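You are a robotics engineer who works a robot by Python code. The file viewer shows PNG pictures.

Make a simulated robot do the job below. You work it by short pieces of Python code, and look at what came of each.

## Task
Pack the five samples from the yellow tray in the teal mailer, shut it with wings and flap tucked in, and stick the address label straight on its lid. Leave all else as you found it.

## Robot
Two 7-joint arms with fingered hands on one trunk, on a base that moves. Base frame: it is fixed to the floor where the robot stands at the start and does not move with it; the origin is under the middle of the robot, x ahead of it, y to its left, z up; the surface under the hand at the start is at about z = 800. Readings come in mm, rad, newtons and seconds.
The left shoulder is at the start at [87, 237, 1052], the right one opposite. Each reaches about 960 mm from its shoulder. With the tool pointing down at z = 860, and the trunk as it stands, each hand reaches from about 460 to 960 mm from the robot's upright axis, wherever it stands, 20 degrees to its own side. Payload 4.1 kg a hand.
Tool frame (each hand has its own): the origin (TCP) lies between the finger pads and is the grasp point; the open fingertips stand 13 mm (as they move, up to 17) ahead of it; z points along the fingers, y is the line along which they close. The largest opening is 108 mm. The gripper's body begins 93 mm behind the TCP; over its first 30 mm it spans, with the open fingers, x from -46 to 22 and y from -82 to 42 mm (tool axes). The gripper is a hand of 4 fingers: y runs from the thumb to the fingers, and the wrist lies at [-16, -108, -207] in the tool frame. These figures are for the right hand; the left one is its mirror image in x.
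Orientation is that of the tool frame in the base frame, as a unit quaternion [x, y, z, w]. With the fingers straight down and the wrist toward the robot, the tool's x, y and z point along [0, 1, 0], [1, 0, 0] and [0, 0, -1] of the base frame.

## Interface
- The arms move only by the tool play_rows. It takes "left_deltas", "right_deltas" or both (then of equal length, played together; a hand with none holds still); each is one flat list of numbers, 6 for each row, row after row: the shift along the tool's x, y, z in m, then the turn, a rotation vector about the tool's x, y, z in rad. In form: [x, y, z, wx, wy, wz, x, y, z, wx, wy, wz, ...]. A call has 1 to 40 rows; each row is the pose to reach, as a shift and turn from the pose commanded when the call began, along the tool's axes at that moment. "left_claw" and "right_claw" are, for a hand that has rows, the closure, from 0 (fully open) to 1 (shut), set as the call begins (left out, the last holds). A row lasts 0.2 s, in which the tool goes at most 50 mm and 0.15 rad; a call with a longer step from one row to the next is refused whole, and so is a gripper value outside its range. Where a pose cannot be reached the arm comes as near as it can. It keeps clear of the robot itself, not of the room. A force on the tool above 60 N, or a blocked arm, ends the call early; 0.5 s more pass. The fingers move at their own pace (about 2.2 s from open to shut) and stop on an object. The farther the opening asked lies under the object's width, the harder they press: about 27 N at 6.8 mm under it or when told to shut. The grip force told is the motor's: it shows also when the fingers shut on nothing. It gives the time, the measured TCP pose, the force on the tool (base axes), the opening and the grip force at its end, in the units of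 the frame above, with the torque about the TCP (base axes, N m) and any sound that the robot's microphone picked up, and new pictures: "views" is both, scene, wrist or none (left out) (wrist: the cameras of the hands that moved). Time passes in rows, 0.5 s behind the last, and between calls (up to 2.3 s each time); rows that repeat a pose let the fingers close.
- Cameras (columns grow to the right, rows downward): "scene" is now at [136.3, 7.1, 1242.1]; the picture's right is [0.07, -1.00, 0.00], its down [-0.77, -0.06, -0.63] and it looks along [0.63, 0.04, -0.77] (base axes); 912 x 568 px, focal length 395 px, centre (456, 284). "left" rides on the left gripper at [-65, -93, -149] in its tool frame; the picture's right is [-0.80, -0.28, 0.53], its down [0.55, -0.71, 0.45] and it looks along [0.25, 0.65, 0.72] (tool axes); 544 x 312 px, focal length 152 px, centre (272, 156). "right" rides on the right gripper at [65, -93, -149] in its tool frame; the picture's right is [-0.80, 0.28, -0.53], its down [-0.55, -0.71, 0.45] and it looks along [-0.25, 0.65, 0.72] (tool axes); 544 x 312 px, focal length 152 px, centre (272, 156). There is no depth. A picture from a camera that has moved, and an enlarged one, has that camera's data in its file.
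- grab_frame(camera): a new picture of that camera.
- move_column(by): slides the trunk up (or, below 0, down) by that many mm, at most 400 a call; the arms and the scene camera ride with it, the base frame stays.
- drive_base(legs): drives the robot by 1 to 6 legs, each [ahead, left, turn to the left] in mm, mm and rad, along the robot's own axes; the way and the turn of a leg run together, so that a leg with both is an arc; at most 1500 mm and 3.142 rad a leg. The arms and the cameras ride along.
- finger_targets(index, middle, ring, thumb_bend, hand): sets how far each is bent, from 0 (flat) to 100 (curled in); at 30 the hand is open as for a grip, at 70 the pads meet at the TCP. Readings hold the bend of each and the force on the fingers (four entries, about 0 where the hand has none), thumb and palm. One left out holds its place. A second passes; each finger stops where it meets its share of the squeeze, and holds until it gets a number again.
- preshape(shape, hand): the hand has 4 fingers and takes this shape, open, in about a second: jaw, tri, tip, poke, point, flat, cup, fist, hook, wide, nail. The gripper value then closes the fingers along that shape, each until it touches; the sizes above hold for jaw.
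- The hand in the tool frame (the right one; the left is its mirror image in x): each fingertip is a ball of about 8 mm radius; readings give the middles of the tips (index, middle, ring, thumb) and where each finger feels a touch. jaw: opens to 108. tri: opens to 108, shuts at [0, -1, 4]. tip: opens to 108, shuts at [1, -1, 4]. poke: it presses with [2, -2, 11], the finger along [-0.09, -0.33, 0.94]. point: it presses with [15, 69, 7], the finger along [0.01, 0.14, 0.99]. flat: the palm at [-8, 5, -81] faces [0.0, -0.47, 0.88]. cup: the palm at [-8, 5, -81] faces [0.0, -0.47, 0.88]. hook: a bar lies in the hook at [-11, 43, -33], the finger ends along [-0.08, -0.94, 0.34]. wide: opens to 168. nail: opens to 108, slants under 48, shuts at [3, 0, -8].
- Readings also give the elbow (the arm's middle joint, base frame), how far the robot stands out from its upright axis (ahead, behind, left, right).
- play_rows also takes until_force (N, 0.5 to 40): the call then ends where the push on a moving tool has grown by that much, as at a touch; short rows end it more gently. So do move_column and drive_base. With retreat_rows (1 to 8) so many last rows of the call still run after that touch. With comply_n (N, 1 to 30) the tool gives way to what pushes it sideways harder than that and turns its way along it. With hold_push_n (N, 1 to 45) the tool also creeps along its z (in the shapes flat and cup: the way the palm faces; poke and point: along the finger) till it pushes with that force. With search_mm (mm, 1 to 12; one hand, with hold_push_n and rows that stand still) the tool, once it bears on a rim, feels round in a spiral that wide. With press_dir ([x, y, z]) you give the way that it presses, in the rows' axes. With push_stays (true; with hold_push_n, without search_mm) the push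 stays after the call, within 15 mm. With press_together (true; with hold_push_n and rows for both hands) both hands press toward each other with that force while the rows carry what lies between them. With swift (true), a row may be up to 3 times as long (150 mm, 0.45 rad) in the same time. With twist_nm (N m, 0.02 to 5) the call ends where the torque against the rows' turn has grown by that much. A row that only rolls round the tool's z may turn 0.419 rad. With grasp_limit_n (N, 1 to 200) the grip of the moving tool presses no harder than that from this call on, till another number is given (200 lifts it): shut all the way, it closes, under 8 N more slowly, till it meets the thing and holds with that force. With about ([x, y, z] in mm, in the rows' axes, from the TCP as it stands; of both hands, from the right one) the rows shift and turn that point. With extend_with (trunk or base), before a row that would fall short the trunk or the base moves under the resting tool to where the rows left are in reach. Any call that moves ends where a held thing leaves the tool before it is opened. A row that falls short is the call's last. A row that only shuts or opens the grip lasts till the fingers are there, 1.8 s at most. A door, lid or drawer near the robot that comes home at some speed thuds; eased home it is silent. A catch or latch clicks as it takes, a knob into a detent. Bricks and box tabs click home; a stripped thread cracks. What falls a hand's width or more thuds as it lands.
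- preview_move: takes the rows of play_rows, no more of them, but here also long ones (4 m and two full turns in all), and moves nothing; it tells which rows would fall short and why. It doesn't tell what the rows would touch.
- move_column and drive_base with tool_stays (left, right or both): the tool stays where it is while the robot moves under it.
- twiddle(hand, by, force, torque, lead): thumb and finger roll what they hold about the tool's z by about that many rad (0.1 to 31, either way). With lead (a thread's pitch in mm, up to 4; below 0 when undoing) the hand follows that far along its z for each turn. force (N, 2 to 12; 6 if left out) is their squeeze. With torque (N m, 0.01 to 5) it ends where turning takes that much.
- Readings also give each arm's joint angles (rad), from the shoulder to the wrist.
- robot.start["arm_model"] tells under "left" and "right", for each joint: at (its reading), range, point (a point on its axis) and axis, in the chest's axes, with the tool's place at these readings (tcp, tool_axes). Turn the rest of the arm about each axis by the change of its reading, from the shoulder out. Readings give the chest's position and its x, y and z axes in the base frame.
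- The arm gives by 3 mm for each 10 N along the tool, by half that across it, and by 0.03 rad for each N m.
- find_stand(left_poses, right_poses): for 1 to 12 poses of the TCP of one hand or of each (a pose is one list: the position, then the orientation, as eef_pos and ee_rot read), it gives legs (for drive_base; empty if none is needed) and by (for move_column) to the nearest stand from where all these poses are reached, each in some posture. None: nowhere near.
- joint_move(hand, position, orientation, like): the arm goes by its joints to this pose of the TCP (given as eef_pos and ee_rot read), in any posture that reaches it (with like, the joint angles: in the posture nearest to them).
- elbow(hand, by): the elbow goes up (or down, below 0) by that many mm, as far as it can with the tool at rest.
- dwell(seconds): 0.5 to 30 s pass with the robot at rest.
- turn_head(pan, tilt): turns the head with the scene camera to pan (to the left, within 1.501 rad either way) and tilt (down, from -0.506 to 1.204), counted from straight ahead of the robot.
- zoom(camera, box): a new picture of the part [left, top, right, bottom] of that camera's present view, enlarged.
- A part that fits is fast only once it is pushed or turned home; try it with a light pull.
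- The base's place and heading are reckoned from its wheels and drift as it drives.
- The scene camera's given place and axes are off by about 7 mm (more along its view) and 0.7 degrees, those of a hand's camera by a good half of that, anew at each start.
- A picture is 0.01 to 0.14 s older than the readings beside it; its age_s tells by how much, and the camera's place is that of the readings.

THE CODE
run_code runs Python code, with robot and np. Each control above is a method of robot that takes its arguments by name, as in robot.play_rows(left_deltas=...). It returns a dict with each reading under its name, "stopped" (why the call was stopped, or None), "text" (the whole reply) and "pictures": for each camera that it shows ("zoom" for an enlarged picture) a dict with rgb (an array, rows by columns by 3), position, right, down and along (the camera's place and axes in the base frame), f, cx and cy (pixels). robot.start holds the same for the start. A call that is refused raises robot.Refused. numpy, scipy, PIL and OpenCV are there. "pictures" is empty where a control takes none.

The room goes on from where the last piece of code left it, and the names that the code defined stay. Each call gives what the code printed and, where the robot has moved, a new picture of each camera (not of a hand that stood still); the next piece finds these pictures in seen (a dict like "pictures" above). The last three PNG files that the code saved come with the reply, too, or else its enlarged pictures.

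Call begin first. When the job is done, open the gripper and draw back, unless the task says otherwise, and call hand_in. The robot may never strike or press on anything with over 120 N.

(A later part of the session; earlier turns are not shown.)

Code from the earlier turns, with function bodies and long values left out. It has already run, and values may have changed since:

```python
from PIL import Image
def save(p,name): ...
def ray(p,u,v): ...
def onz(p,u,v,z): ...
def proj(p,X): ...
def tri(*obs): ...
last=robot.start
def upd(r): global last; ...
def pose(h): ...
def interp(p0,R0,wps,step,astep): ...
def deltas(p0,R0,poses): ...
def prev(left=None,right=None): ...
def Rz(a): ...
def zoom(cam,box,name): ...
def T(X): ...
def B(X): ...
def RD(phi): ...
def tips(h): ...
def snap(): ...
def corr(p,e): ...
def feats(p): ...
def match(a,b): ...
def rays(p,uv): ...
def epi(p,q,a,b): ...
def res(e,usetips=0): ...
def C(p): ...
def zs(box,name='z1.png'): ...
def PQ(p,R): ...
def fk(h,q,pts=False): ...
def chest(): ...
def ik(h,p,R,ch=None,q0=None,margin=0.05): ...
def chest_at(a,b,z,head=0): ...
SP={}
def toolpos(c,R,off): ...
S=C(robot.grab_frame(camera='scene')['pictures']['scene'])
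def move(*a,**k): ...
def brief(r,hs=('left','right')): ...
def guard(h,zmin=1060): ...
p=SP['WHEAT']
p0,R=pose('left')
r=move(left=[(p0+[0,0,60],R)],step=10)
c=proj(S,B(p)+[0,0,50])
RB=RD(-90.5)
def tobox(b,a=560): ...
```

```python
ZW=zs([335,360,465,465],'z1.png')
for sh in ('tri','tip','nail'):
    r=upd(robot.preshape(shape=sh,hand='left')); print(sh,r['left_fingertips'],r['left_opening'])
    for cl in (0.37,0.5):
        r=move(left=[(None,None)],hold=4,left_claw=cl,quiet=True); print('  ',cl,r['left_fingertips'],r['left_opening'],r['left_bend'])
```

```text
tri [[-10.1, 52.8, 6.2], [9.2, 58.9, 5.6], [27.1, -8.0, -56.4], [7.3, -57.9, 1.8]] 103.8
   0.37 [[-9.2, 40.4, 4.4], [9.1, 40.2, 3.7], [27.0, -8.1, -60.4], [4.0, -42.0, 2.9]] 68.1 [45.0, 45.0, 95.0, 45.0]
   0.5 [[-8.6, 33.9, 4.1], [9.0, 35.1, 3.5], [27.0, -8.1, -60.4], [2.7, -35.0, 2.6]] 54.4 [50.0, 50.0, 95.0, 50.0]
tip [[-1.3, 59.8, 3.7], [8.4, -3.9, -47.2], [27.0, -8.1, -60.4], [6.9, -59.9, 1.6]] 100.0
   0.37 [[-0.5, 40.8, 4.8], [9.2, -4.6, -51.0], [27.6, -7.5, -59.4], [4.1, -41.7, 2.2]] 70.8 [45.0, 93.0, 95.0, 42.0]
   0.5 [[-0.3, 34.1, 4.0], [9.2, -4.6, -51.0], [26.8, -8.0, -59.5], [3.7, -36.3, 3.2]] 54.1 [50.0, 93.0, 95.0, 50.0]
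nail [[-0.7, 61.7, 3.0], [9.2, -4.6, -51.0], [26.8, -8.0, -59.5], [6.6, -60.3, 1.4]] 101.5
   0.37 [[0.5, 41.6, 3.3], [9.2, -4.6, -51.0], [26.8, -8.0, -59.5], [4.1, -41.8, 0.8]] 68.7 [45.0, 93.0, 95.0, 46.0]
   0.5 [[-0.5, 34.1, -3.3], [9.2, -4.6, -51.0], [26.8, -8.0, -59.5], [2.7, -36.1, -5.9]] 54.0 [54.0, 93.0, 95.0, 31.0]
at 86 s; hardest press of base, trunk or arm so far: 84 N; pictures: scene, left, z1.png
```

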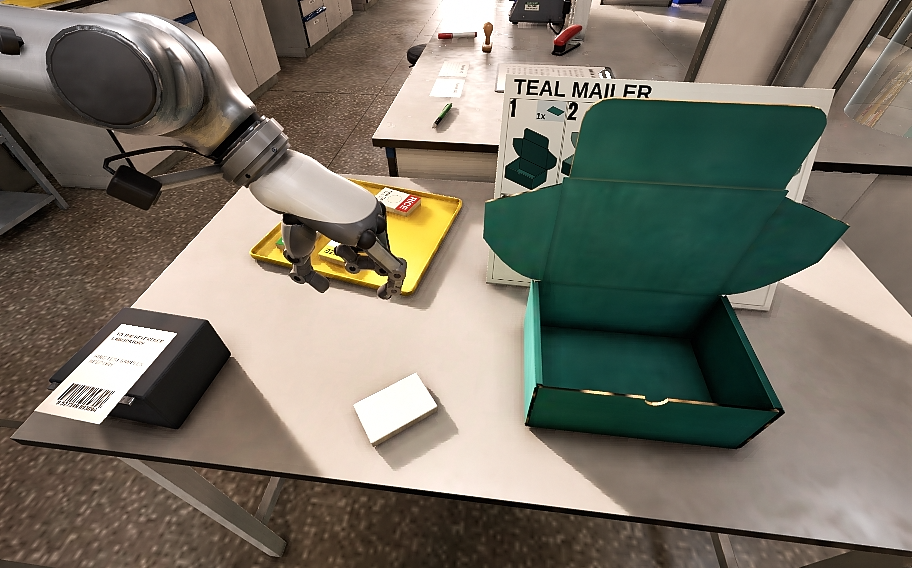

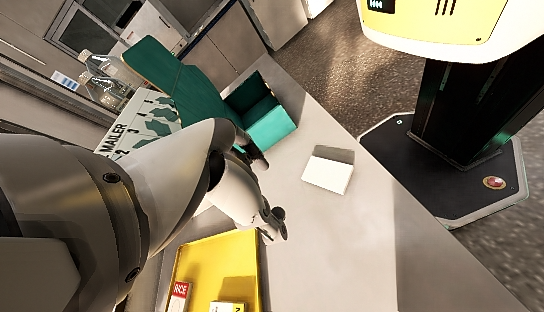

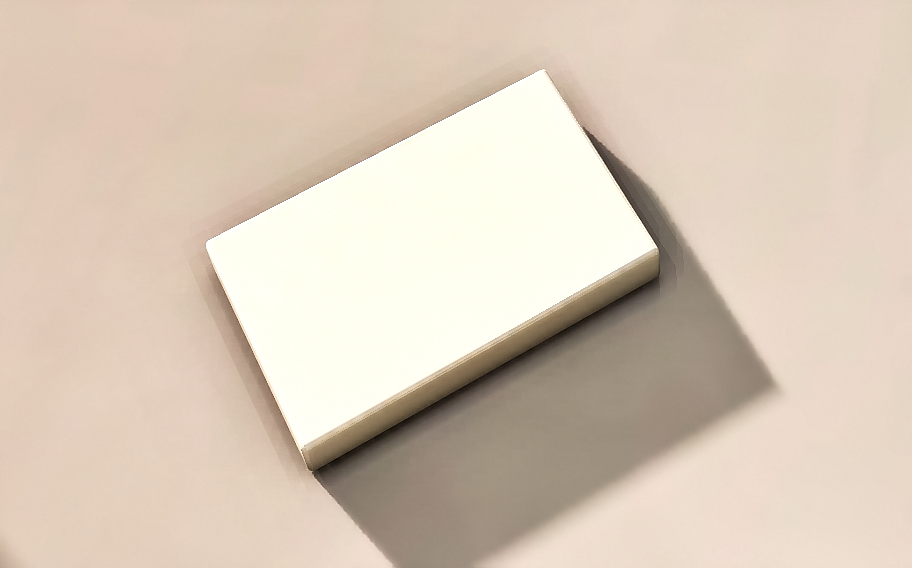

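```python
b0=T(onz(ZW,660,277,800)); 
for z in (812,814,816):
    P=np.array([T(onz(ZW,u,v,z)) for u,v in [(205,243),(545,68),(659,247),(304,447)]]); e=np.roll(P,-1,0)-P
    print(z,P.mean(0),np.linalg.norm(e,axis=1),np.degrees(np.arctan2(e[:,1],e[:,0])),P[2]-b0)
upd(robot.preshape(shape='tri',hand='left'))
P=np.array([T(onz(ZW,u,v,814)) for u,v in [(205,243),(545,68),(659,247),(304,447)]]); p=P.mean(0)
e=np.roll(P,-1,0)-P; ang=np.degrees(np.arctan2(*(e[0]-e[2])[[1,0]])); print(ang)
for phi in (ang+90,ang-90): prev(left=[(B((p[0],p[1],900)),RD(phi)),(B((p[0],p[1],812)),RD(phi))]); print(phi,ik('left',B((p[0],p[1],812)),RD(phi)))
```

```text
812 [485.9 334.2 812. ] [84.7 53.7 84.4 53.8] [ -52.4 -142.2  127.6   38.1] [ 1. -0. 12.]
814 [484.9 333.8 814. ] [84.3 53.4 84.  53.5] [ -52.4 -142.2  127.6   38.1] [-0.  -0.3 14. ]
816 [483.9 333.3 816. ] [83.9 53.2 83.6 53.3] [ -52.4 -142.2  127.6   38.1] [-1.1 -0.5 16. ]
-52.38768244295332
left hand would fall short: row 1, 2 (row 1: joint 3, 4 at its end (1 is at the shoulder); short by 72.0 mm and 1.868 rad; another posture of the arm reaches the last pose; with extend_with the robot looks for a place from which the rows are in reach)
left fingertips at the last pose, as now bent (base frame): [[630.0, 157.0, 807.0], [621.0, 174.0, 807.0], [554.0, 170.0, 871.0], [510.0, 135.0, 809.0]]
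37.61231755704668 (array([ 2.9, -0.3, -2.5,  2.5,  2.8,  0. ,  1.9]), np.float64(47.45880559435381))
every row is in reach
left fingertips at the last pose, as now bent (base frame): [[511.0, 136.0, 807.0], [521.0, 119.0, 807.0], [586.0, 123.0, 871.0], [631.0, 158.0, 809.0]]
-142.38768244295332 (array([ 1.7,  1.1, -1.6,  2.4,  2.3, -0.9, -1.2]), np.float64(0.002023772891733182))
at 87 s; hardest press of base, trunk or arm so far: 84 N; pictures: scene, left
```

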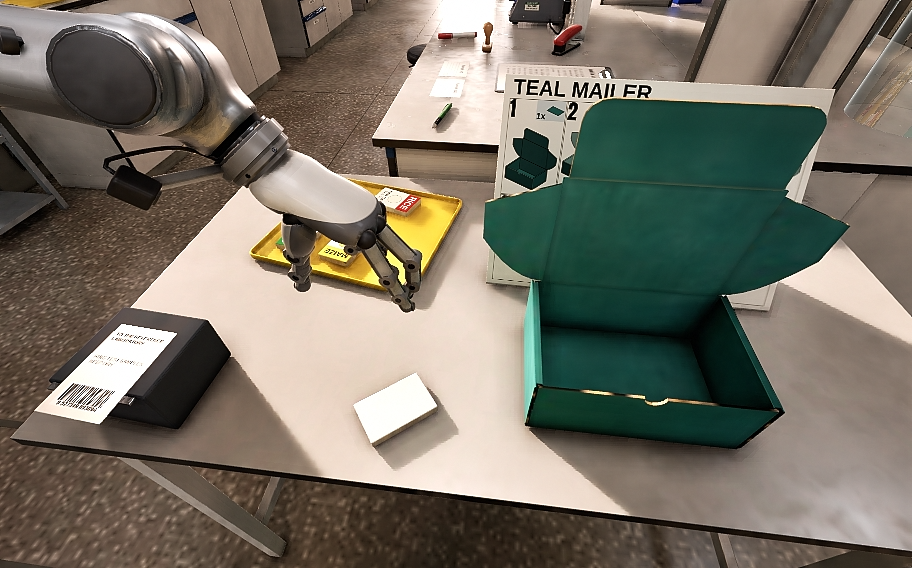

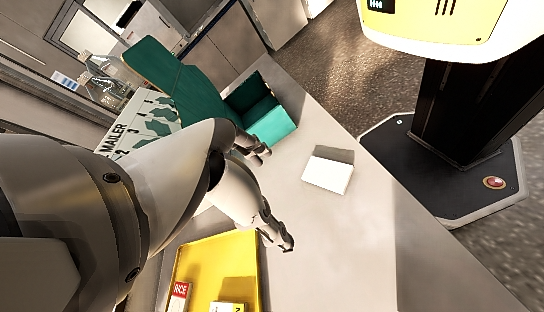

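```python
R=RD(-142.4); OFF=(2,-1,0)
r=move(left=[(toolpos((p[0],p[1],890),R,OFF),R)],step=25,left_claw=0.36); guard('left')
r=move(left=[(toolpos((p[0],p[1],832),R,OFF),R)],step=15); guard('left')
r=move(left=[(toolpos((p[0],p[1],805),R,OFF),R)],step=3,until_force=3); print(r['left_fingertips'],pose('left')[1].apply([0,0,1])*100)
r=move(left=[(None,None)],hold=7,left_claw=1.0,grasp_limit_n=10,hold_push_n=2.5); print(r['left_fingertips']); print(r['text'])
ZW=zs([335,340,465,465],'z1.png')
```

```text
t 89.5 stopped None
  left T [484.6 333.1 889.9] F [-0.5  0.  -0.9] open 69.0 grip 0.0 ff [0.0, 0.0, 0.0, 0.0, 0.0, 0.0] elb [ 481.7  698.3 1205.8]
t 90.9 stopped None
  left T [481.9 336.8 832.7] F [-0.4 -0.   0.5] open 69.0 grip 0.1 ff [0.0, 0.1, 0.1, 0.0, 0.0, 0.0] elb [ 497.4  694.2 1178.7]
t 93.1 stopped stopped in row 9 (left hand): the force on the tool changed by as much as was asked; the commanded pose now lies on the row's line, as far along as the tool got
  left T [481.2 334.1 813.6] F [ 0.1 -0.5  0.4] open 68.6 grip 0.1 ff [0.0, 0.1, 0.0, 0.0, 0.0, 0.1] elb [ 502.3  686.8 1167.2]
[[-9.3, 42.3, 3.8], [8.6, 41.9, 3.9], [26.8, -8.0, -59.5], [4.3, -42.0, 2.5]] [  -0.4    0.1 -100. ]
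t 95.6 stopped None
  left T [481.7 334.2 813.6] F [ 0.5 -0.5  2.9] open 48.6 grip 10.1 ff [7.0, 4.5, 0.1, 0.1, 10.7, 0.0] elb [ 502.3  686.8 1167.2]
[[-9.2, 30.1, 4.3], [9.1, 30.5, 3.7], [26.6, -4.9, -70.7], [3.2, -35.8, 2.5]]
t: 95.6
left_eef_pos: [566.9, 149.3, 813.6]
left_ee_rot: [0.808, -0.589, -0.002, 0.001]
left_wrist_force: [0.3, -0.6, 2.9]
left_mean force: [-0.2, -0.43, 2.44]
left_ft_torque: [0.02, 0.07, 0.02]
left_opening: 48.6
left_grip_force: 10.1
left_shape: tri
left_bend: [53.0, 53.0, 100.0, 51.0]
left_finger forces: [7.0, 4.5, 0.1, 0.1, 10.7, 0.0]
left_fingertips: [[-9.2, 30.1, 4.3], [9.1, 30.5, 3.7], [26.6, -4.9, -70.7], [3.2, -35.8, 2.5]]
left_touch: [[-9.6, 25.9, 6.7], [9.2, 24.6, 4.0], -, [3.4, -31.0, 4.8]]
left_joint angles: [1.693, 1.07, -1.639, 2.393, 2.274, -0.874, -1.204]
left_elbow: [706.9, 473.6, 1167.2]
right_eef_pos: [410.2, -307.8, 1152.0]
right_ee_rot: [0.935, 0.355, 0.001, 0.0]
right_wrist_force: [0.4, 0.7, -0.2]
right_mean force: [-0.19, -0.07, -0.09]
right_ft_torque: [0.01, -0.01, -0.02]
right_opening: 107.8
right_grip_force: 0.0
right_shape: jaw
right_bend: [30.0, 30.0, 30.0, 30.0]
right_finger forces: [0.0, 0.0, 0.0, 0.1, 0.1, 0.0]
right_fingertips: [[9.3, 60.6, 3.9], [-9.3, 61.6, 3.6], [-28.1, 61.8, -0.2], [-6.5, -60.7, 2.7]]
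right_joint angles: [1.878, 1.887, -0.949, 2.093, -1.414, 1.904, -2.039]
right_elbow: [92.2, -412.1, 1203.6]
left joints allow a turn about the tool's z of: [2.269, -0.349]
trunk travel left (down, up): [-548.0, 392.0]
robot x, y, heading: [192.7, 177.9, -0.343]
stands out: [516.0, 289.0, 532.0, 670.0]
chest position: [195.9, 173.6, 1042.7]
chest axes: [[0.9416, -0.3368, -0.0028], [0.3368, 0.9416, 0.001], [0.0023, -0.0019, 1.0]]
head pan, tilt: [0.099, 0.799]
hardest press of base, trunk or arm so far: 84 N
stops so far: 2
at 96 s; hardest press of base, trunk or arm so far: 84 N; pictures: scene, left, z1.png
```

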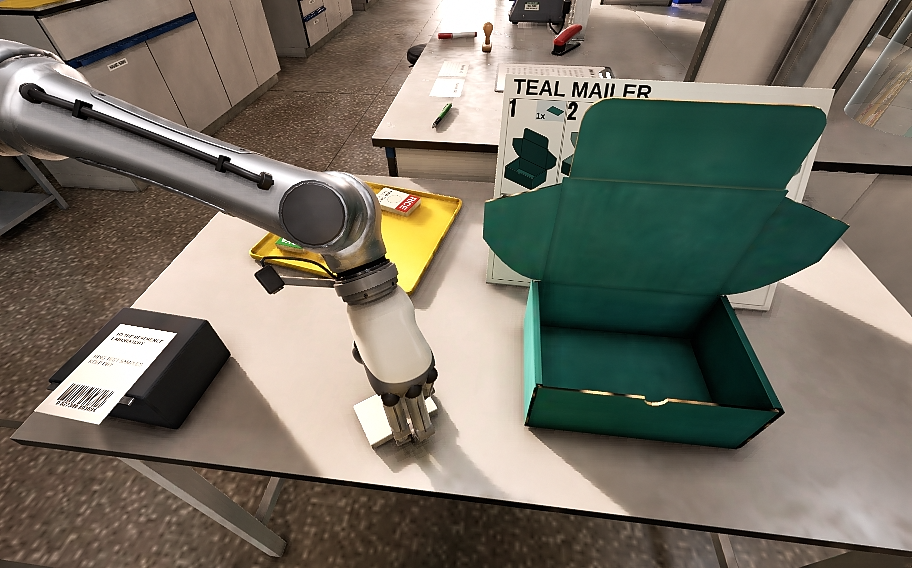

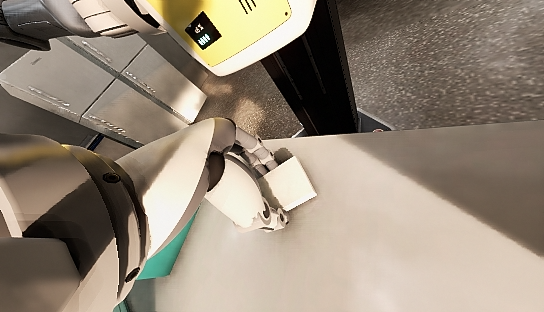

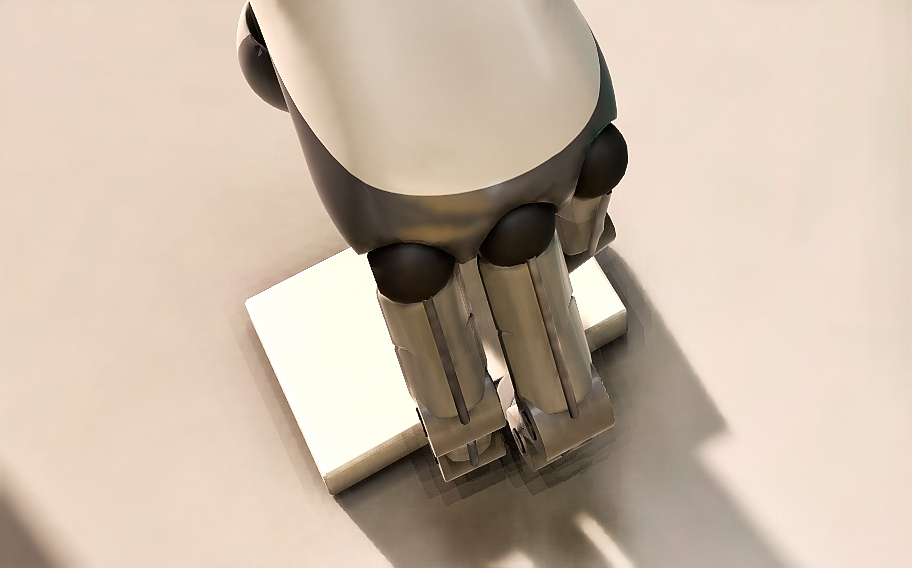

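```python
def touch(r,h='left'): 
    print('  ',[l for l in r['text'].split('\n') if l.startswith(h+'_touch')], r[h+'_opening'], r[h+'_finger forces'])
p0,R=pose('left')
r=move(left=[(p0+[0,0,15],R)],step=6); touch(r)
for i in range(2):
    r=upd(robot.dwell(seconds=3)); touch(r)
r=move(left=[(p0+[0,0,15],RD(-100))],astep=0.08); touch(r)
ZW=zs([335,320,465,445],'z1.png')
```

```text
t 96.7 stopped None
  left T [482.  333.5 827. ] F [ 0.2 -0.7 -0.2] open 48.6 grip 10.1 ff [5.2, 4.7, 0.1, 0.1, 10.0, 0.1] elb [ 501.3  691.1 1176.3]
   ['left_touch: [[-8.8, 24.5, 4.6], [9.5, 25.0, 4.2], -, [2.5, -30.4, 2.8]]'] 48.6 [5.2, 4.7, 0.1, 0.1, 10.0, 0.1]
   ['left_touch: [[-9.8, 25.3, 5.3], [9.3, 25.3, 4.2], -, [2.5, -30.2, 3.0]]'] 48.5 [5.2, 4.8, 0.0, 0.0, 9.9, 0.0]
   ['left_touch: [[-8.2, 24.1, 4.9], [8.7, 25.1, 4.7], -, [2.9, -30.1, 2.8]]'] 48.5 [5.2, 4.7, 0.0, 0.0, 10.0, 0.0]
t 105.2 stopped None
  left T [481.3 333.6 828.4] F [ 0.5 -0.4 -0.5] open 48.4 grip 10.2 ff [5.8, 3.7, 0.0, 0.0, 9.6, 0.0] elb [ 458.8  606.8 1325.2]
   ['left_touch: [[-8.6, 24.9, 4.1], [8.8, 25.4, 5.7], -, [2.8, -30.6, 2.9]]'] 48.4 [5.8, 3.7, 0.0, 0.0, 9.6, 0.0]
at 105 s; hardest press of base, trunk or arm so far: 84 N; pictures: scene, left, z1.png
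```

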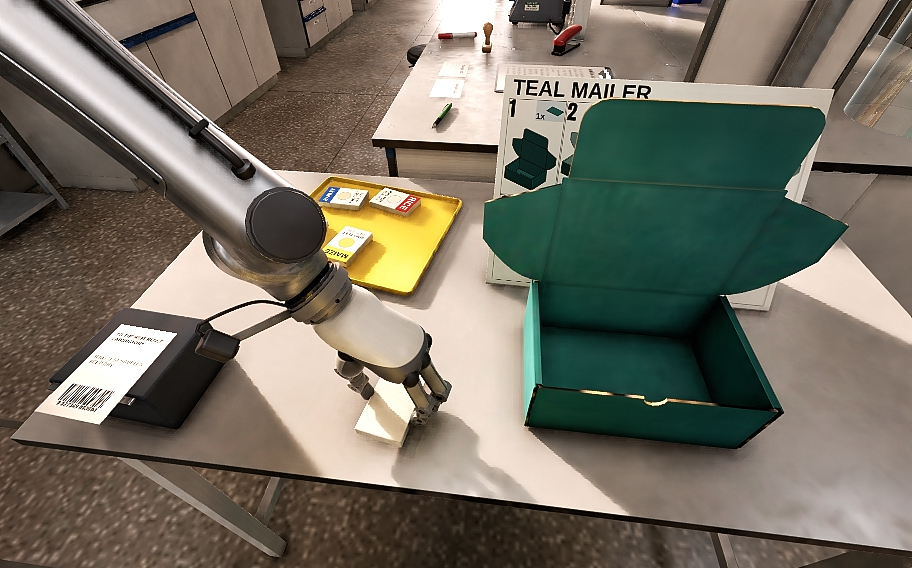

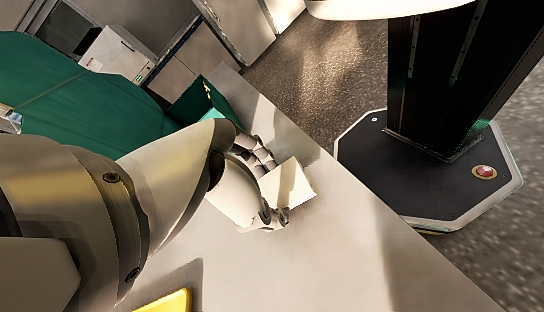

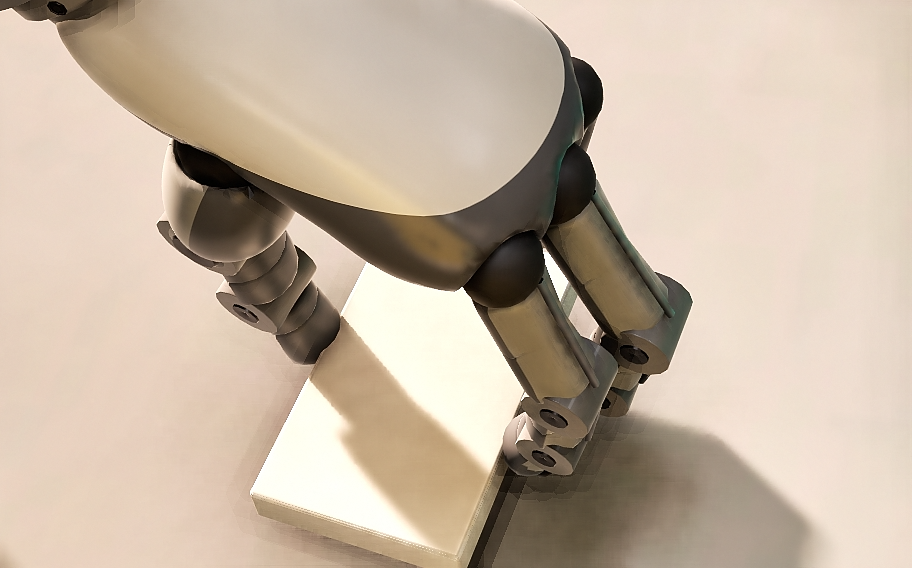

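```python
OFF=(2,-3,0)
r=move(left=[(B((530,300,850)),RB),(B((540,290,920)),RB)],step=18); touch(r); guard('left')
r=move(left=[(toolpos((550,17,920),RB,OFF),RB),(toolpos((560,17,900),RB,OFF),RB)],step=20); touch(r); guard('left')
```

```text
t 107.5 stopped None
  left T [542.5 289.8 919.3] F [ 0.8  0.3 -0.4] open 48.4 grip 10.0 ff [5.1, 4.5, 0.1, 0.1, 9.8, 0.0] elb [ 424.4  624.2 1346.2]
   ['left_touch: [[-10.4, 26.0, 3.8], [9.9, 24.9, 3.9], -, [3.4, -30.1, 3.2]]'] 48.4 [5.1, 4.5, 0.1, 0.1, 9.8, 0.0]
t 111.9 stopped None
  left T [558.8  13.8 902.1] F [-0.1 -0.4 -0.4] open 48.4 grip 9.8 ff [5.0, 4.1, 0.0, 0.1, 9.1, 0.1] elb [ 481.2  366.5 1327.2]
   ['left_touch: [[-9.3, 25.3, 3.8], [8.9, 24.8, 4.3], -, [2.7, -29.9, 2.8]]'] 48.4 [5.0, 4.1, 0.0, 0.1, 9.1, 0.1]
at 112 s; hardest press of base, trunk or arm so far: 84 N; pictures: scene, left
```

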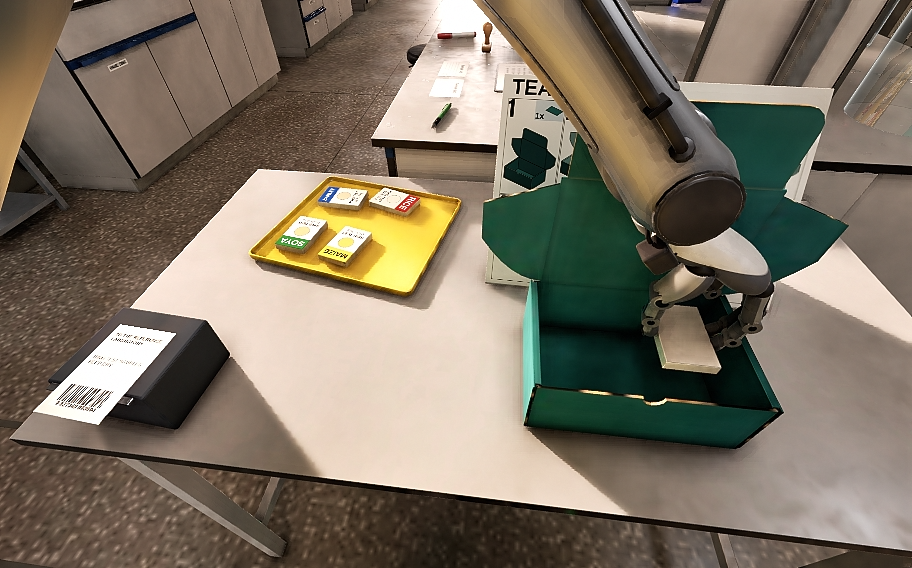

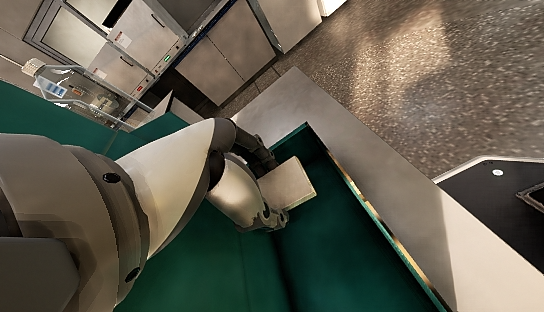

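```python
def place(b,zexp,a=560):
    r=move(left=[(toolpos((a,b,zexp+25),RB,OFF),RB)],step=10,until_force=4)
    if r['stopped']: raise RuntimeError('early touch')
    r=move(left=[(toolpos((a,b,zexp-6),RB,OFF),RB)],step=3,until_force=2.5); touch(r)
    if abs(pose('left')[0][2]-zexp)>6: raise RuntimeError('height off')
    p0,R=pose('left')
    r=move(left=[(p0+[0,0,0.5],R)],hold=4,left_claw=0.41); touch(r)
    r=move(left=[(p0+[0,0,25],R)],step=6,quiet=True)
    r=move(left=[(np.array([p0[0],p0[1],925]),R)],step=20)
place(21,817)
```

```text
t 114.8 stopped None
  left T [558.1  17.4 841.2] F [0.4 0.6 0. ] open 48.2 grip 9.9 ff [5.7, 3.9, 0.1, 0.1, 9.4, 0.1] elb [ 487.6  332.9 1312.4]
t 117.5 stopped stopped in row 11 (left hand): the force on the tool changed by as much as was asked; the commanded pose now lies on the row's line, as far along as the tool got
  left T [556.9  19.9 815.6] F [0.3 0.6 0.1] open 49.0 grip 10.4 ff [5.9, 4.9, 0.0, 0.1, 10.0, 0.1] elb [ 487.8  315.9 1300. ]
   ['left_touch: [[-10.0, 23.8, 4.7], [9.8, 24.8, 6.7], -, [2.6, -29.5, 2.3]]'] 49.0 [5.9, 4.9, 0.0, 0.1, 10.0, 0.1]
t 119.7 stopped None
  left T [556.1  19.6 817.3] F [ 0.  -0.3  0.4] open 64.3 grip 0.1 ff [0.1, 0.2, 0.0, 0.0, 0.1, 0.0] elb [ 484.1  317.  1300.3]
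   [] 64.3 [0.1, 0.2, 0.0, 0.0, 0.1, 0.0]
t 122.6 stopped None
  left T [557.   20.9 925.4] F [ 0.3 -0.4  0. ] open 64.3 grip 0.0 ff [0.0, 0.0, 0.0, 0.0, 0.1, 0.0] elb [ 480.2  395.6 1334.5]
at 123 s; hardest press of base, trunk or arm so far: 84 N; pictures: scene, left
```

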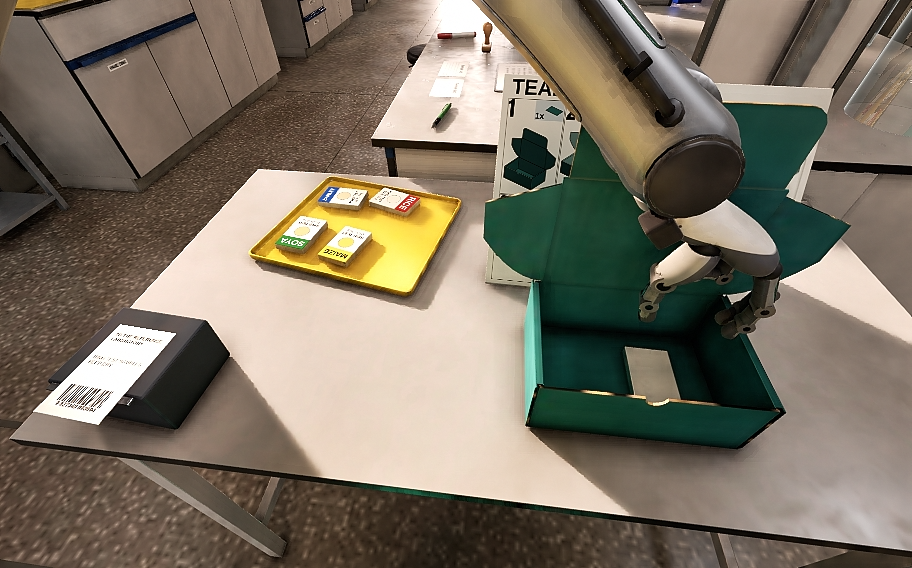

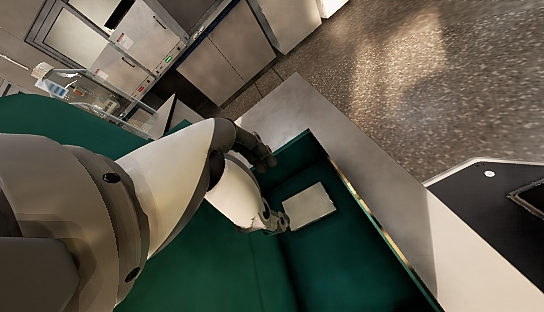

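```python
from PIL import ImageDraw
SA=dict(BARLEY=-94.6,RICE=-109.6,SOYA=-9.9,MAIZE=-15.5)
def rect(c,ang,L=84,W=54):
    u=np.array([np.cos(np.radians(ang)),np.sin(np.radians(ang)),0]); v=np.array([-u[1],u[0],0])
    return [np.array(c)+s*L/2*u+t*W/2*v for s,t in ((1,1),(1,-1),(-1,-1),(-1,1),(1,1))]
def overlay(p,lines,name,col=(255,0,255)):
    im=Image.fromarray(p['rgb'].astype(np.uint8)); d=ImageDraw.Draw(im)
    for L in lines:
        q=[tuple(proj(p,B(x))) for x in L]
        if len(q)==1: d.ellipse([q[0][0]-3,q[0][1]-3,q[0][0]+3,q[0][1]+3],outline=col)
        else: d.line(q,fill=col,width=1)
    im.save(name)
def zat(X,hw,name='z1.png'):
    S=C(robot.grab_frame(camera='scene')['pictures']['scene']); c=proj(S,B(X)); hh=hw*568/912
    x0=min(max(c[0]-hw,0),912-2*hw); y0=min(max(c[1]-hh,0),568-2*hh)
    return zs([x0,y0,x0+2*hw,y0+2*hh],name)
z=zat((830,480,816),110); overlay(z,[rect(SP[n],SA[n]) for n in SA],'z1.png')
```

```text
at 123 s; hardest press of base, trunk or arm so far: 84 N; pictures: z1.png
```

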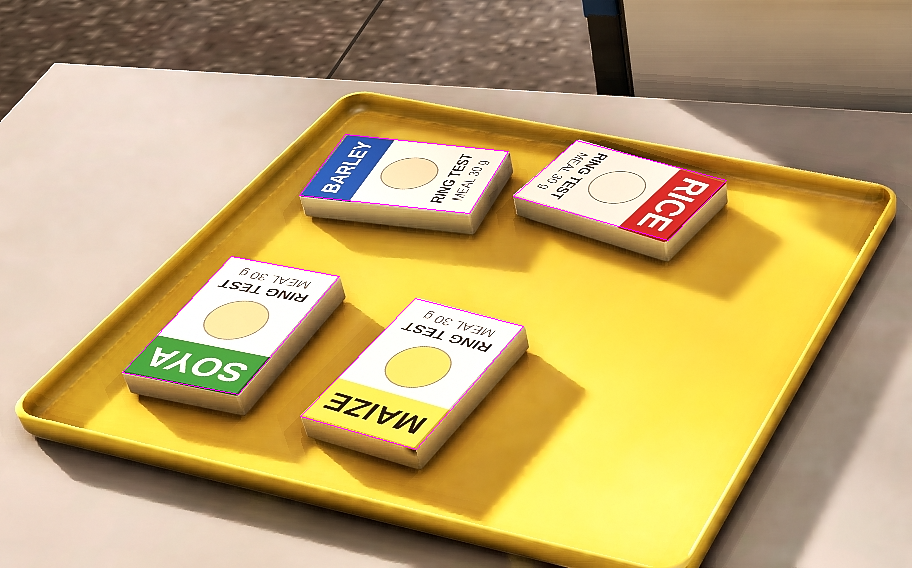

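```python
def leavebox():
    r=move(left=[(B((545,60,930)),RB),(B((545,380,930)),RB)],step=35,quiet=True); guard('left')
def pick(n,phi,claw=0.37):
    p=SP[n]; R=RD(phi); O=(2,-1,0)
    r=move(left=[(toolpos((p[0],p[1],900),R,O),R)],step=30,left_claw=claw); guard('left',1100)
    r=move(left=[(toolpos((p[0],p[1],838),R,O),R)],step=15,quiet=True); guard('left')
    r=move(left=[(toolpos((p[0],p[1],808),R,O),R)],step=3,until_force=2.5)
    if abs(pose('left')[0][2]-816.5)>2.5: raise RuntimeError('height off')
    r=move(left=[(None,None)],hold=7,left_claw=1.0,grasp_limit_n=10,hold_push_n=2.5); touch(r)
    p0,R=pose('left')
    r=move(left=[(p0+[0,0,20],R)],step=6,quiet=True); touch(r)
    r=upd(robot.dwell(seconds=1.5)); touch(r)
    z=zat(T(pose('left')[0]),70)
leavebox(); pick('MAIZE',-105.5)
```

```text
t 128.2 stopped None
  left T [769.6 478.3 902.7] F [0.2 0.3 0.4] open 67.8 grip 0.1 ff [0.0, 0.1, 0.1, 0.1, 0.0, 0.0] elb [ 497.   696.7 1177.7]
t 132.7 stopped stopped in row 9 (left hand): the force on the tool changed by as much as was asked; the commanded pose now lies on the row's line, as far along as the tool got
  left T [768.1 481.3 816.9] F [0.2 0.1 0.2] open 68.4 grip 0.1 ff [0.0, 0.0, 0.0, 0.0, 0.0, 0.1] elb [ 506.4  697.8 1139.3]
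t 135.8 stopped None
  left T [767.9 481.2 816.6] F [ 0.7 -0.8  3.2] open 50.2 grip 10.1 ff [6.7, 4.6, 0.0, 0.1, 9.9, 0.0] elb [ 507.1  694.7 1141. ]
   ['left_touch: [[-10.8, 27.7, 7.5], [8.7, 26.6, 3.7], -, [3.0, -29.4, 4.2]]'] 50.2 [6.7, 4.6, 0.0, 0.1, 9.9, 0.0]
   ['left_touch: [[-9.7, 26.0, 4.5], [8.6, 25.7, 3.9], -, [3.4, -29.5, 3.0]]'] 49.7 [5.1, 4.4, 0.0, 0.1, 9.5, 0.0]
   ['left_touch: [[-10.6, 26.8, 4.1], [8.8, 26.2, 3.7], -, [3.2, -29.8, 2.5]]'] 49.5 [5.0, 4.6, 0.0, 0.1, 9.3, 0.1]
at 139 s; hardest press of base, trunk or arm so far: 84 N; pictures: scene, left, z1.png
```

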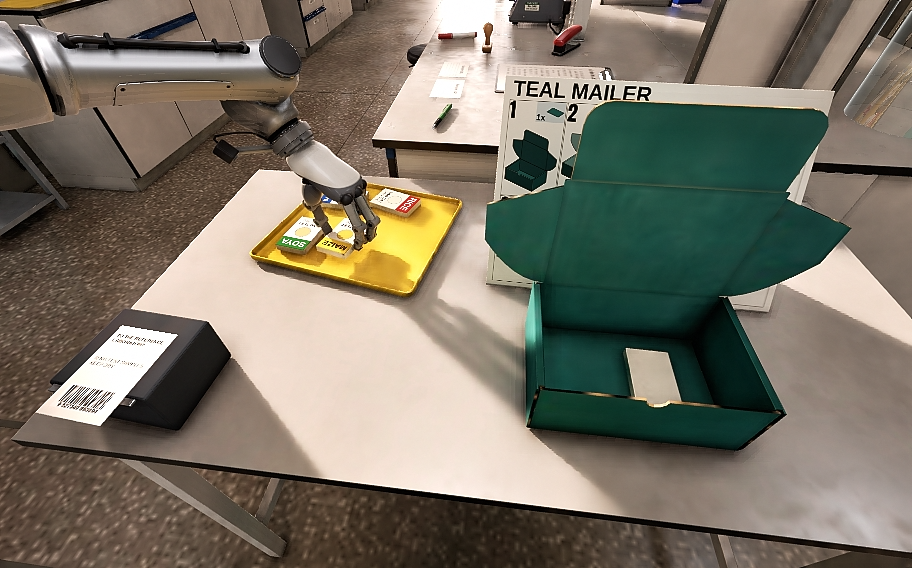

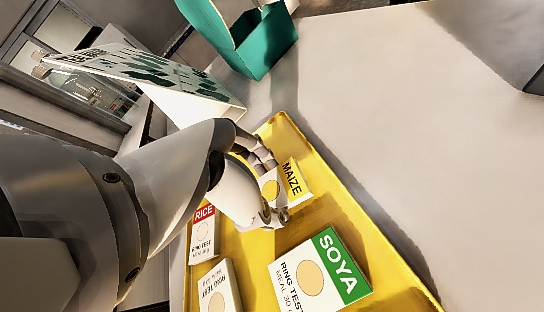

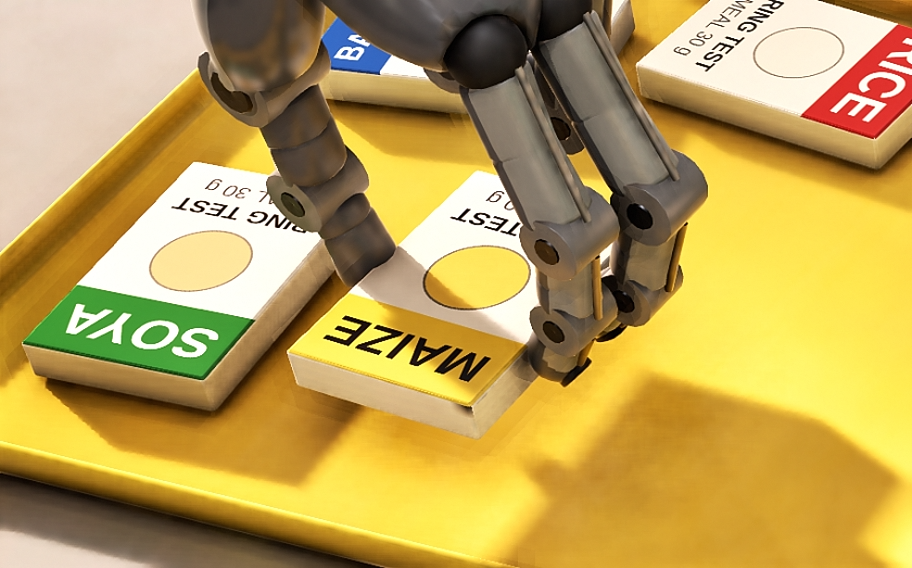

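```python
def carry(b):
    p0,R=pose('left')
    r=move(left=[(np.array([p0[0],p0[1],848]),R),(B((640,430,848)),RB),(B((545,330,848)),RB)],step=18,astep=0.07,quiet=True); touch(r); guard('left')
    r=move(left=[(B((545,300,920)),RB),(toolpos((550,b,920),RB,OFF),RB),(toolpos((560,b,900),RB,OFF),RB)],step=18); touch(r); guard('left')
carry(103); place(103,816)
```

```text
['left_touch: [[-10.3, 25.7, 4.6], [10.0, 25.7, 4.3], -, [2.9, -29.1, 2.9]]'] 49.4 [4.8, 5.0, 0.0, 0.1, 9.8, 0.0]
t 147.1 stopped None
  left T [557.5  98.4 901.5] F [-0.5 -0.7  0.2] open 49.6 grip 9.9 ff [4.9, 4.8, 0.0, 0.0, 9.5, 0.0] elb [ 479.9  439.6 1349.7]
   ['left_touch: [[-9.6, 25.4, 3.9], [9.2, 26.2, 4.0], -, [3.0, -29.0, 2.8]]'] 49.6 [4.9, 4.8, 0.0, 0.0, 9.5, 0.0]
t 150.1 stopped None
  left T [560.1  99.1 839. ] F [ 0.1  0.4 -0.5] open 49.2 grip 10.0 ff [4.8, 4.7, 0.0, 0.0, 9.4, 0.0] elb [ 485.4  381.3 1332.9]
t 152.6 stopped stopped in row 10 (left hand): the force on the tool changed by as much as was asked; the commanded pose now lies on the row's line, as far along as the tool got
  left T [558.7 102.1 816.2] F [0.3 0.  0.4] open 49.3 grip 9.9 ff [5.1, 4.6, 0.0, 0.0, 9.5, 0.0] elb [ 488.9  358.6 1319.3]
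   ['left_touch: [[-9.7, 26.3, 5.6], [8.8, 26.1, 4.4], -, [2.6, -28.6, 2.9]]'] 49.3 [5.1, 4.6, 0.0, 0.0, 9.5, 0.0]
t 154.6 stopped None
  left T [558.6 102.2 816.3] F [-0.1 -0.8  0.1] open 64.0 grip 0.1 ff [0.0, 0.0, 0.0, 0.0, 0.0, 0.0] elb [ 488.9  358.6 1319.3]
   [] 64.0 [0.0, 0.0, 0.0, 0.0, 0.0, 0.0]
t 157.3 stopped None
  left T [560.3 102.8 924.4] F [-0.2  0.2 -0.4] open 64.0 grip 0.1 ff [0.0, 0.0, 0.0, 0.1, 0.0, 0.0] elb [ 487.5  470.9 1340.7]
at 157 s; hardest press of base, trunk or arm so far: 84 N; pictures: scene, left
```

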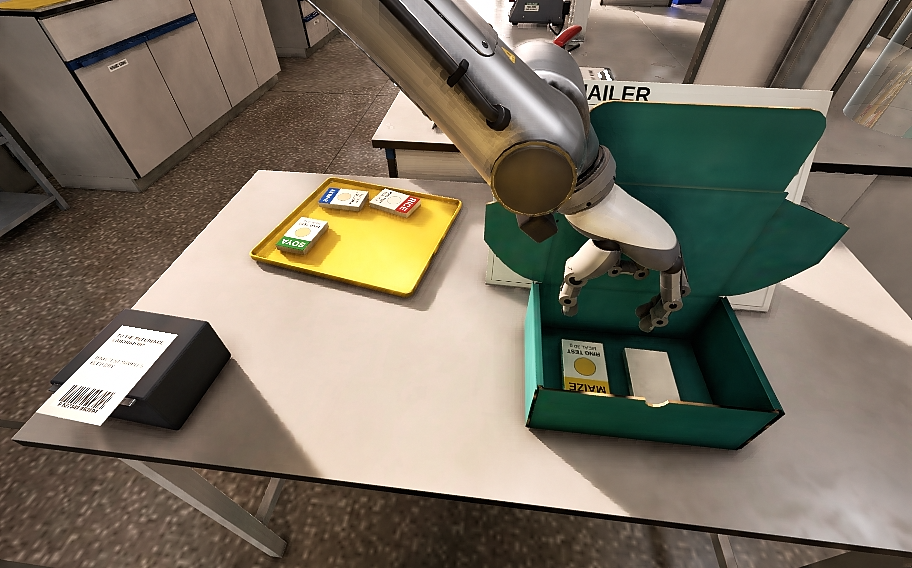

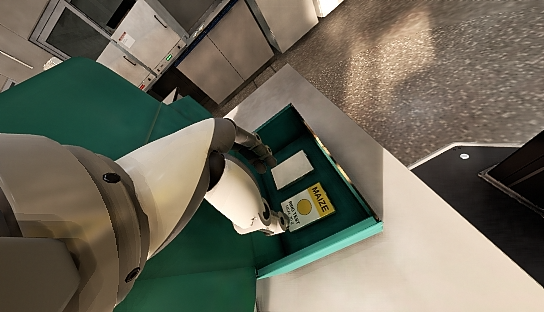

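```python
def leavebox():
    p0,R=pose('left')
    r=move(left=[(B((545,T(p0)[1]+20,930)),RB),(B((545,380,930)),RB)],step=35,quiet=True); guard('left')
leavebox(); pick('SOYA',-100,claw=0.38)
```

```text
t 162.6 stopped None
  left T [788.5 565.9 903.7] F [-0.1 -0.8 -0.2] open 66.1 grip 0.0 ff [0.0, 0.0, 0.0, 0.0, 0.0, 0.0] elb [ 486.1  712.2 1168.1]
t 166.3 stopped stopped in row 9 (left hand): the force on the tool changed by as much as was asked; the commanded pose now lies on the row's line, as far along as the tool got
  left T [792.7 565.8 816.8] F [ 0.4 -0.4  0.1] open 66.6 grip 0.0 ff [0.2, 0.0, 0.0, 0.0, 0.2, 0.1] elb [ 496.6  715.3 1119.7]
t 168.8 stopped None
  left T [792.5 565.8 816.9] F [-1.4 -0.3  2.9] open 49.7 grip 9.7 ff [6.5, 5.3, 0.0, 0.0, 10.7, 0.0] elb [ 497.4  714.7 1120.3]
   ['left_touch: [[-10.8, 27.9, 6.7], [10.2, 25.8, 4.0], -, [2.5, -29.7, 3.7]]'] 49.7 [6.5, 5.3, 0.0, 0.0, 10.7, 0.0]
   ['left_touch: [[-9.8, 25.9, 4.3], [9.9, 25.9, 3.7], -, [2.7, -29.0, 2.6]]'] 48.5 [4.6, 5.3, 0.0, 0.0, 9.9, 0.0]
   ['left_touch: [[-9.7, 25.4, 4.0], [8.9, 25.6, 4.4], -, [2.4, -29.2, 2.9]]'] 48.5 [4.6, 5.3, 0.0, 0.0, 9.9, 0.0]
at 172 s; hardest press of base, trunk or arm so far: 84 N; pictures: scene, left, z1.png
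```

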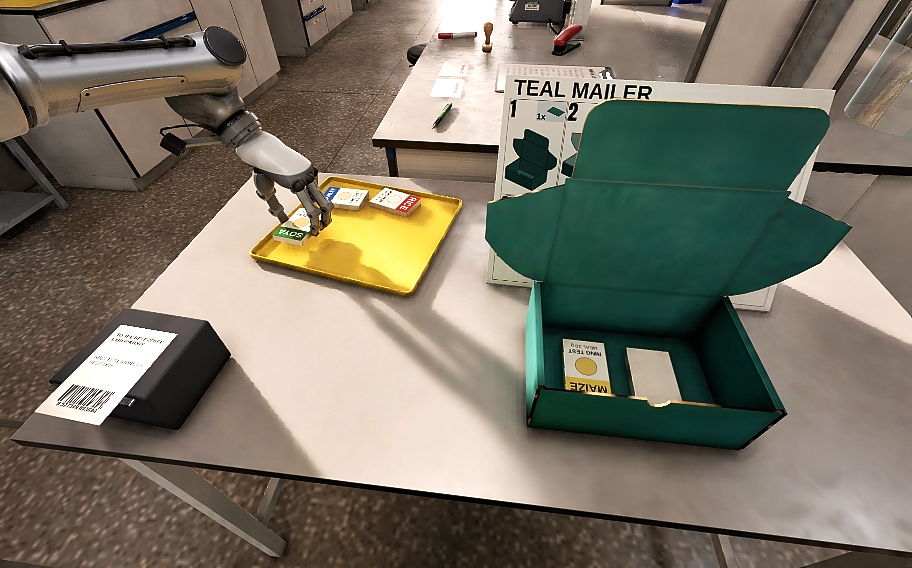

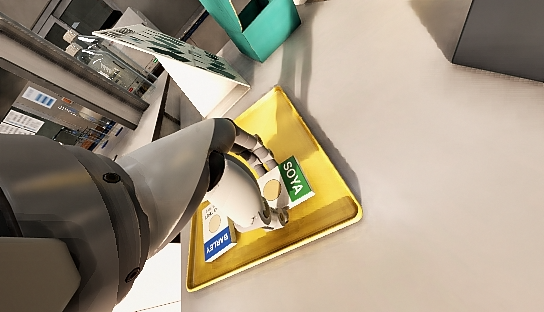

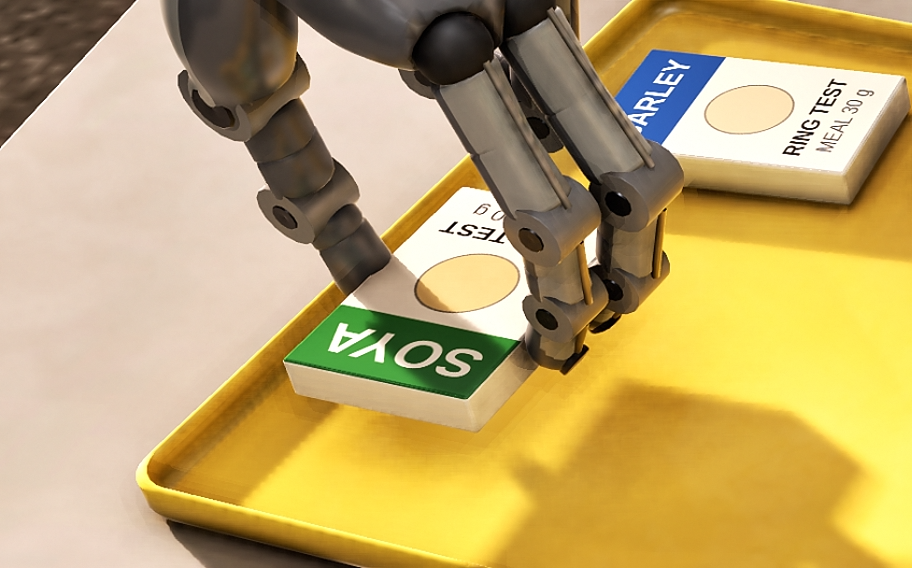

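```python
carry(21); place(21,830)
leavebox()
prev(left=[(B((760,430,920)),RD(-50)),(B((911,424,900)),RD(-19.6)),(B((911,424,816)),RD(-19.6))])
prev(left=[(B((760,430,920)),RD(-50)),(B((914,529,900)),RD(-4.6)),(B((914,529,816)),RD(-4.6))])
```

```text
['left_touch: [[-11.0, 26.5, 4.2], [8.8, 25.9, 4.2], -, [2.8, -29.6, 3.5]]'] 48.8 [4.2, 5.9, 0.0, 0.1, 10.1, 0.0]
t 181.5 stopped None
  left T [560.3  19.4 897.4] F [0.2 0.6 0. ] open 49.1 grip 10.0 ff [4.2, 5.7, 0.1, 0.0, 10.0, 0.0] elb [ 508.1  395.3 1310.2]
   ['left_touch: [[-8.3, 26.1, 3.6], [8.9, 26.0, 4.2], -, [3.3, -29.1, 3.4]]'] 49.1 [4.2, 5.7, 0.1, 0.0, 10.0, 0.0]
t 183.7 stopped None
  left T [556.3  17.4 856.8] F [ 0.4 -1.1 -0.4] open 49.1 grip 10.0 ff [4.1, 5.7, 0.1, 0.1, 9.7, 0.1] elb [ 474.1  330.5 1324.9]
t 186.6 stopped stopped in row 11 (left hand): the force on the tool changed by as much as was asked; the commanded pose now lies on the row's line, as far along as the tool got
  left T [559.   17.8 827.2] F [-0.7 -1.   0.7] open 49.7 grip 9.7 ff [4.4, 5.6, 0.0, 0.0, 10.0, 0.1] elb [ 481.1  315.9 1307.5]
   ['left_touch: [[-8.7, 25.0, 3.7], [9.3, 25.6, 4.3], -, [3.2, -29.8, 2.8]]'] 49.7 [4.4, 5.6, 0.0, 0.0, 10.0, 0.1]
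t 188.8 stopped None
  left T [558.6  16.5 828.9] F [ 0.3  1.1 -0.3] open 63.4 grip 0.0 ff [0.1, 0.6, 0.1, 0.0, 0.0, 0.1] elb [ 478.   320.6 1306.4]
   ['left_touch: [-, [9.8, 71.0, -39.2], -, -]'] 63.4 [0.1, 0.6, 0.1, 0.0, 0.0, 0.1]
t 191.3 stopped None
  left T [559.7  18.5 923.7] F [ 0.  -0.3 -0.5] open 63.4 grip 0.0 ff [0.0, 0.1, 0.0, 0.0, 0.1, 0.0] elb [ 495.5  408.5 1320.4]
every row is in reach
left fingertips at the last pose, as now bent (base frame): [[1027.0, 55.0, 810.0], [1039.0, 70.0, 810.0], [1013.0, 114.0, 874.0], [974.0, 117.0, 811.0]]
every row is in reach
left fingertips at the last pose, as now bent (base frame): [[1073.0, 160.0, 810.0], [1081.0, 177.0, 810.0], [1045.0, 213.0, 874.0], [1006.0, 206.0, 811.0]]
at 194 s; hardest press of base, trunk or arm so far: 84 N; pictures: scene, left
```

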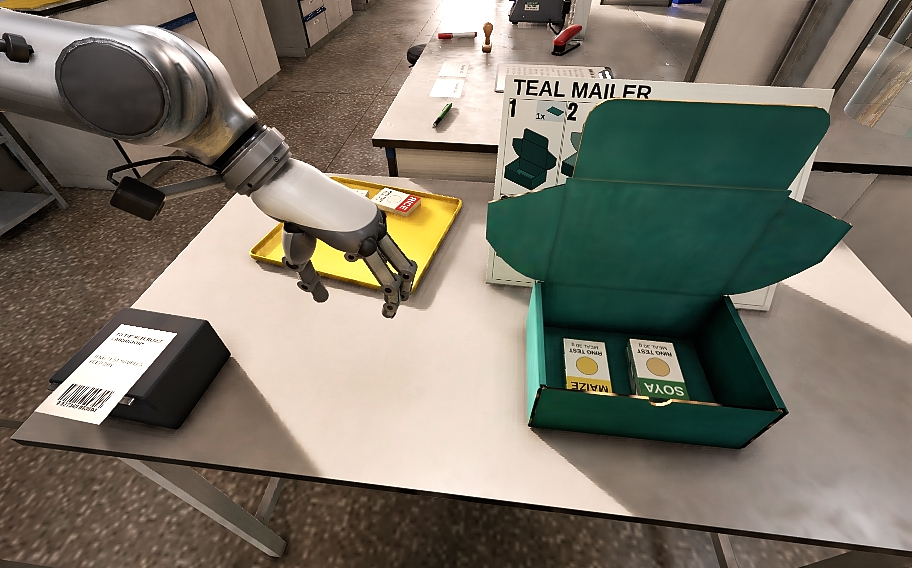

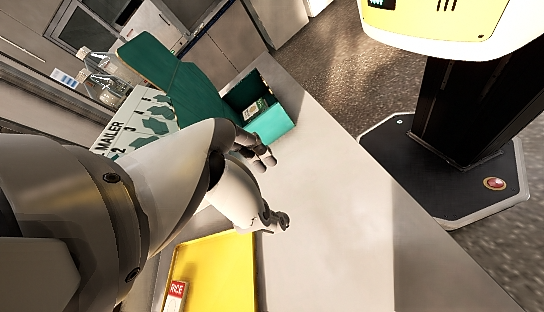

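```python
r=move(left=[(B((760,450,920)),RD(-50))],step=30,quiet=True); guard('left',1120)
pick('BARLEY',-4.6,claw=0.38)
```

```text
t 198.5 stopped None
  left T [916.1 527.5 899.2] F [ 0.  -0.6 -0.7] open 65.4 grip 0.0 ff [0.0, 0.0, 0.0, 0.1, 0.0, 0.1] elb [ 501.7  663.  1219.5]
t 202.3 stopped stopped in row 10 (left hand): the force on the tool changed by as much as was asked; the commanded pose now lies on the row's line, as far along as the tool got
  left T [915.1 525.3 816. ] F [ 0.6  0.1 -0.2] open 67.0 grip 0.0 ff [0.1, 0.1, 0.0, 0.0, 0.0, 0.0] elb [ 520.8  671.1 1169.4]
t 205.2 stopped None
  left T [914.9 525.2 815.9] F [ 0.7 -0.1  2.7] open 51.3 grip 9.6 ff [4.6, 5.3, 0.0, 0.0, 10.7, 0.0] elb [ 517.2  671.3 1168.6]
   ['left_touch: [[-9.4, 26.5, 4.1], [10.4, 28.6, 4.5], -, [1.9, -30.2, 4.3]]'] 51.3 [4.6, 5.3, 0.0, 0.0, 10.7, 0.0]
   ['left_touch: [[-9.4, 26.8, 4.5], [9.4, 26.7, 3.7], -, [3.2, -27.1, 2.2]]'] 49.9 [4.7, 4.8, 0.0, 0.1, 9.4, 0.1]
   ['left_touch: [[-9.2, 27.7, 4.7], [10.4, 27.3, 4.0], -, [2.6, -27.9, 1.7]]'] 49.9 [4.6, 4.6, 0.0, 0.0, 9.2, 0.0]
at 208 s; hardest press of base, trunk or arm so far: 84 N; pictures: scene, left, z1.png
```

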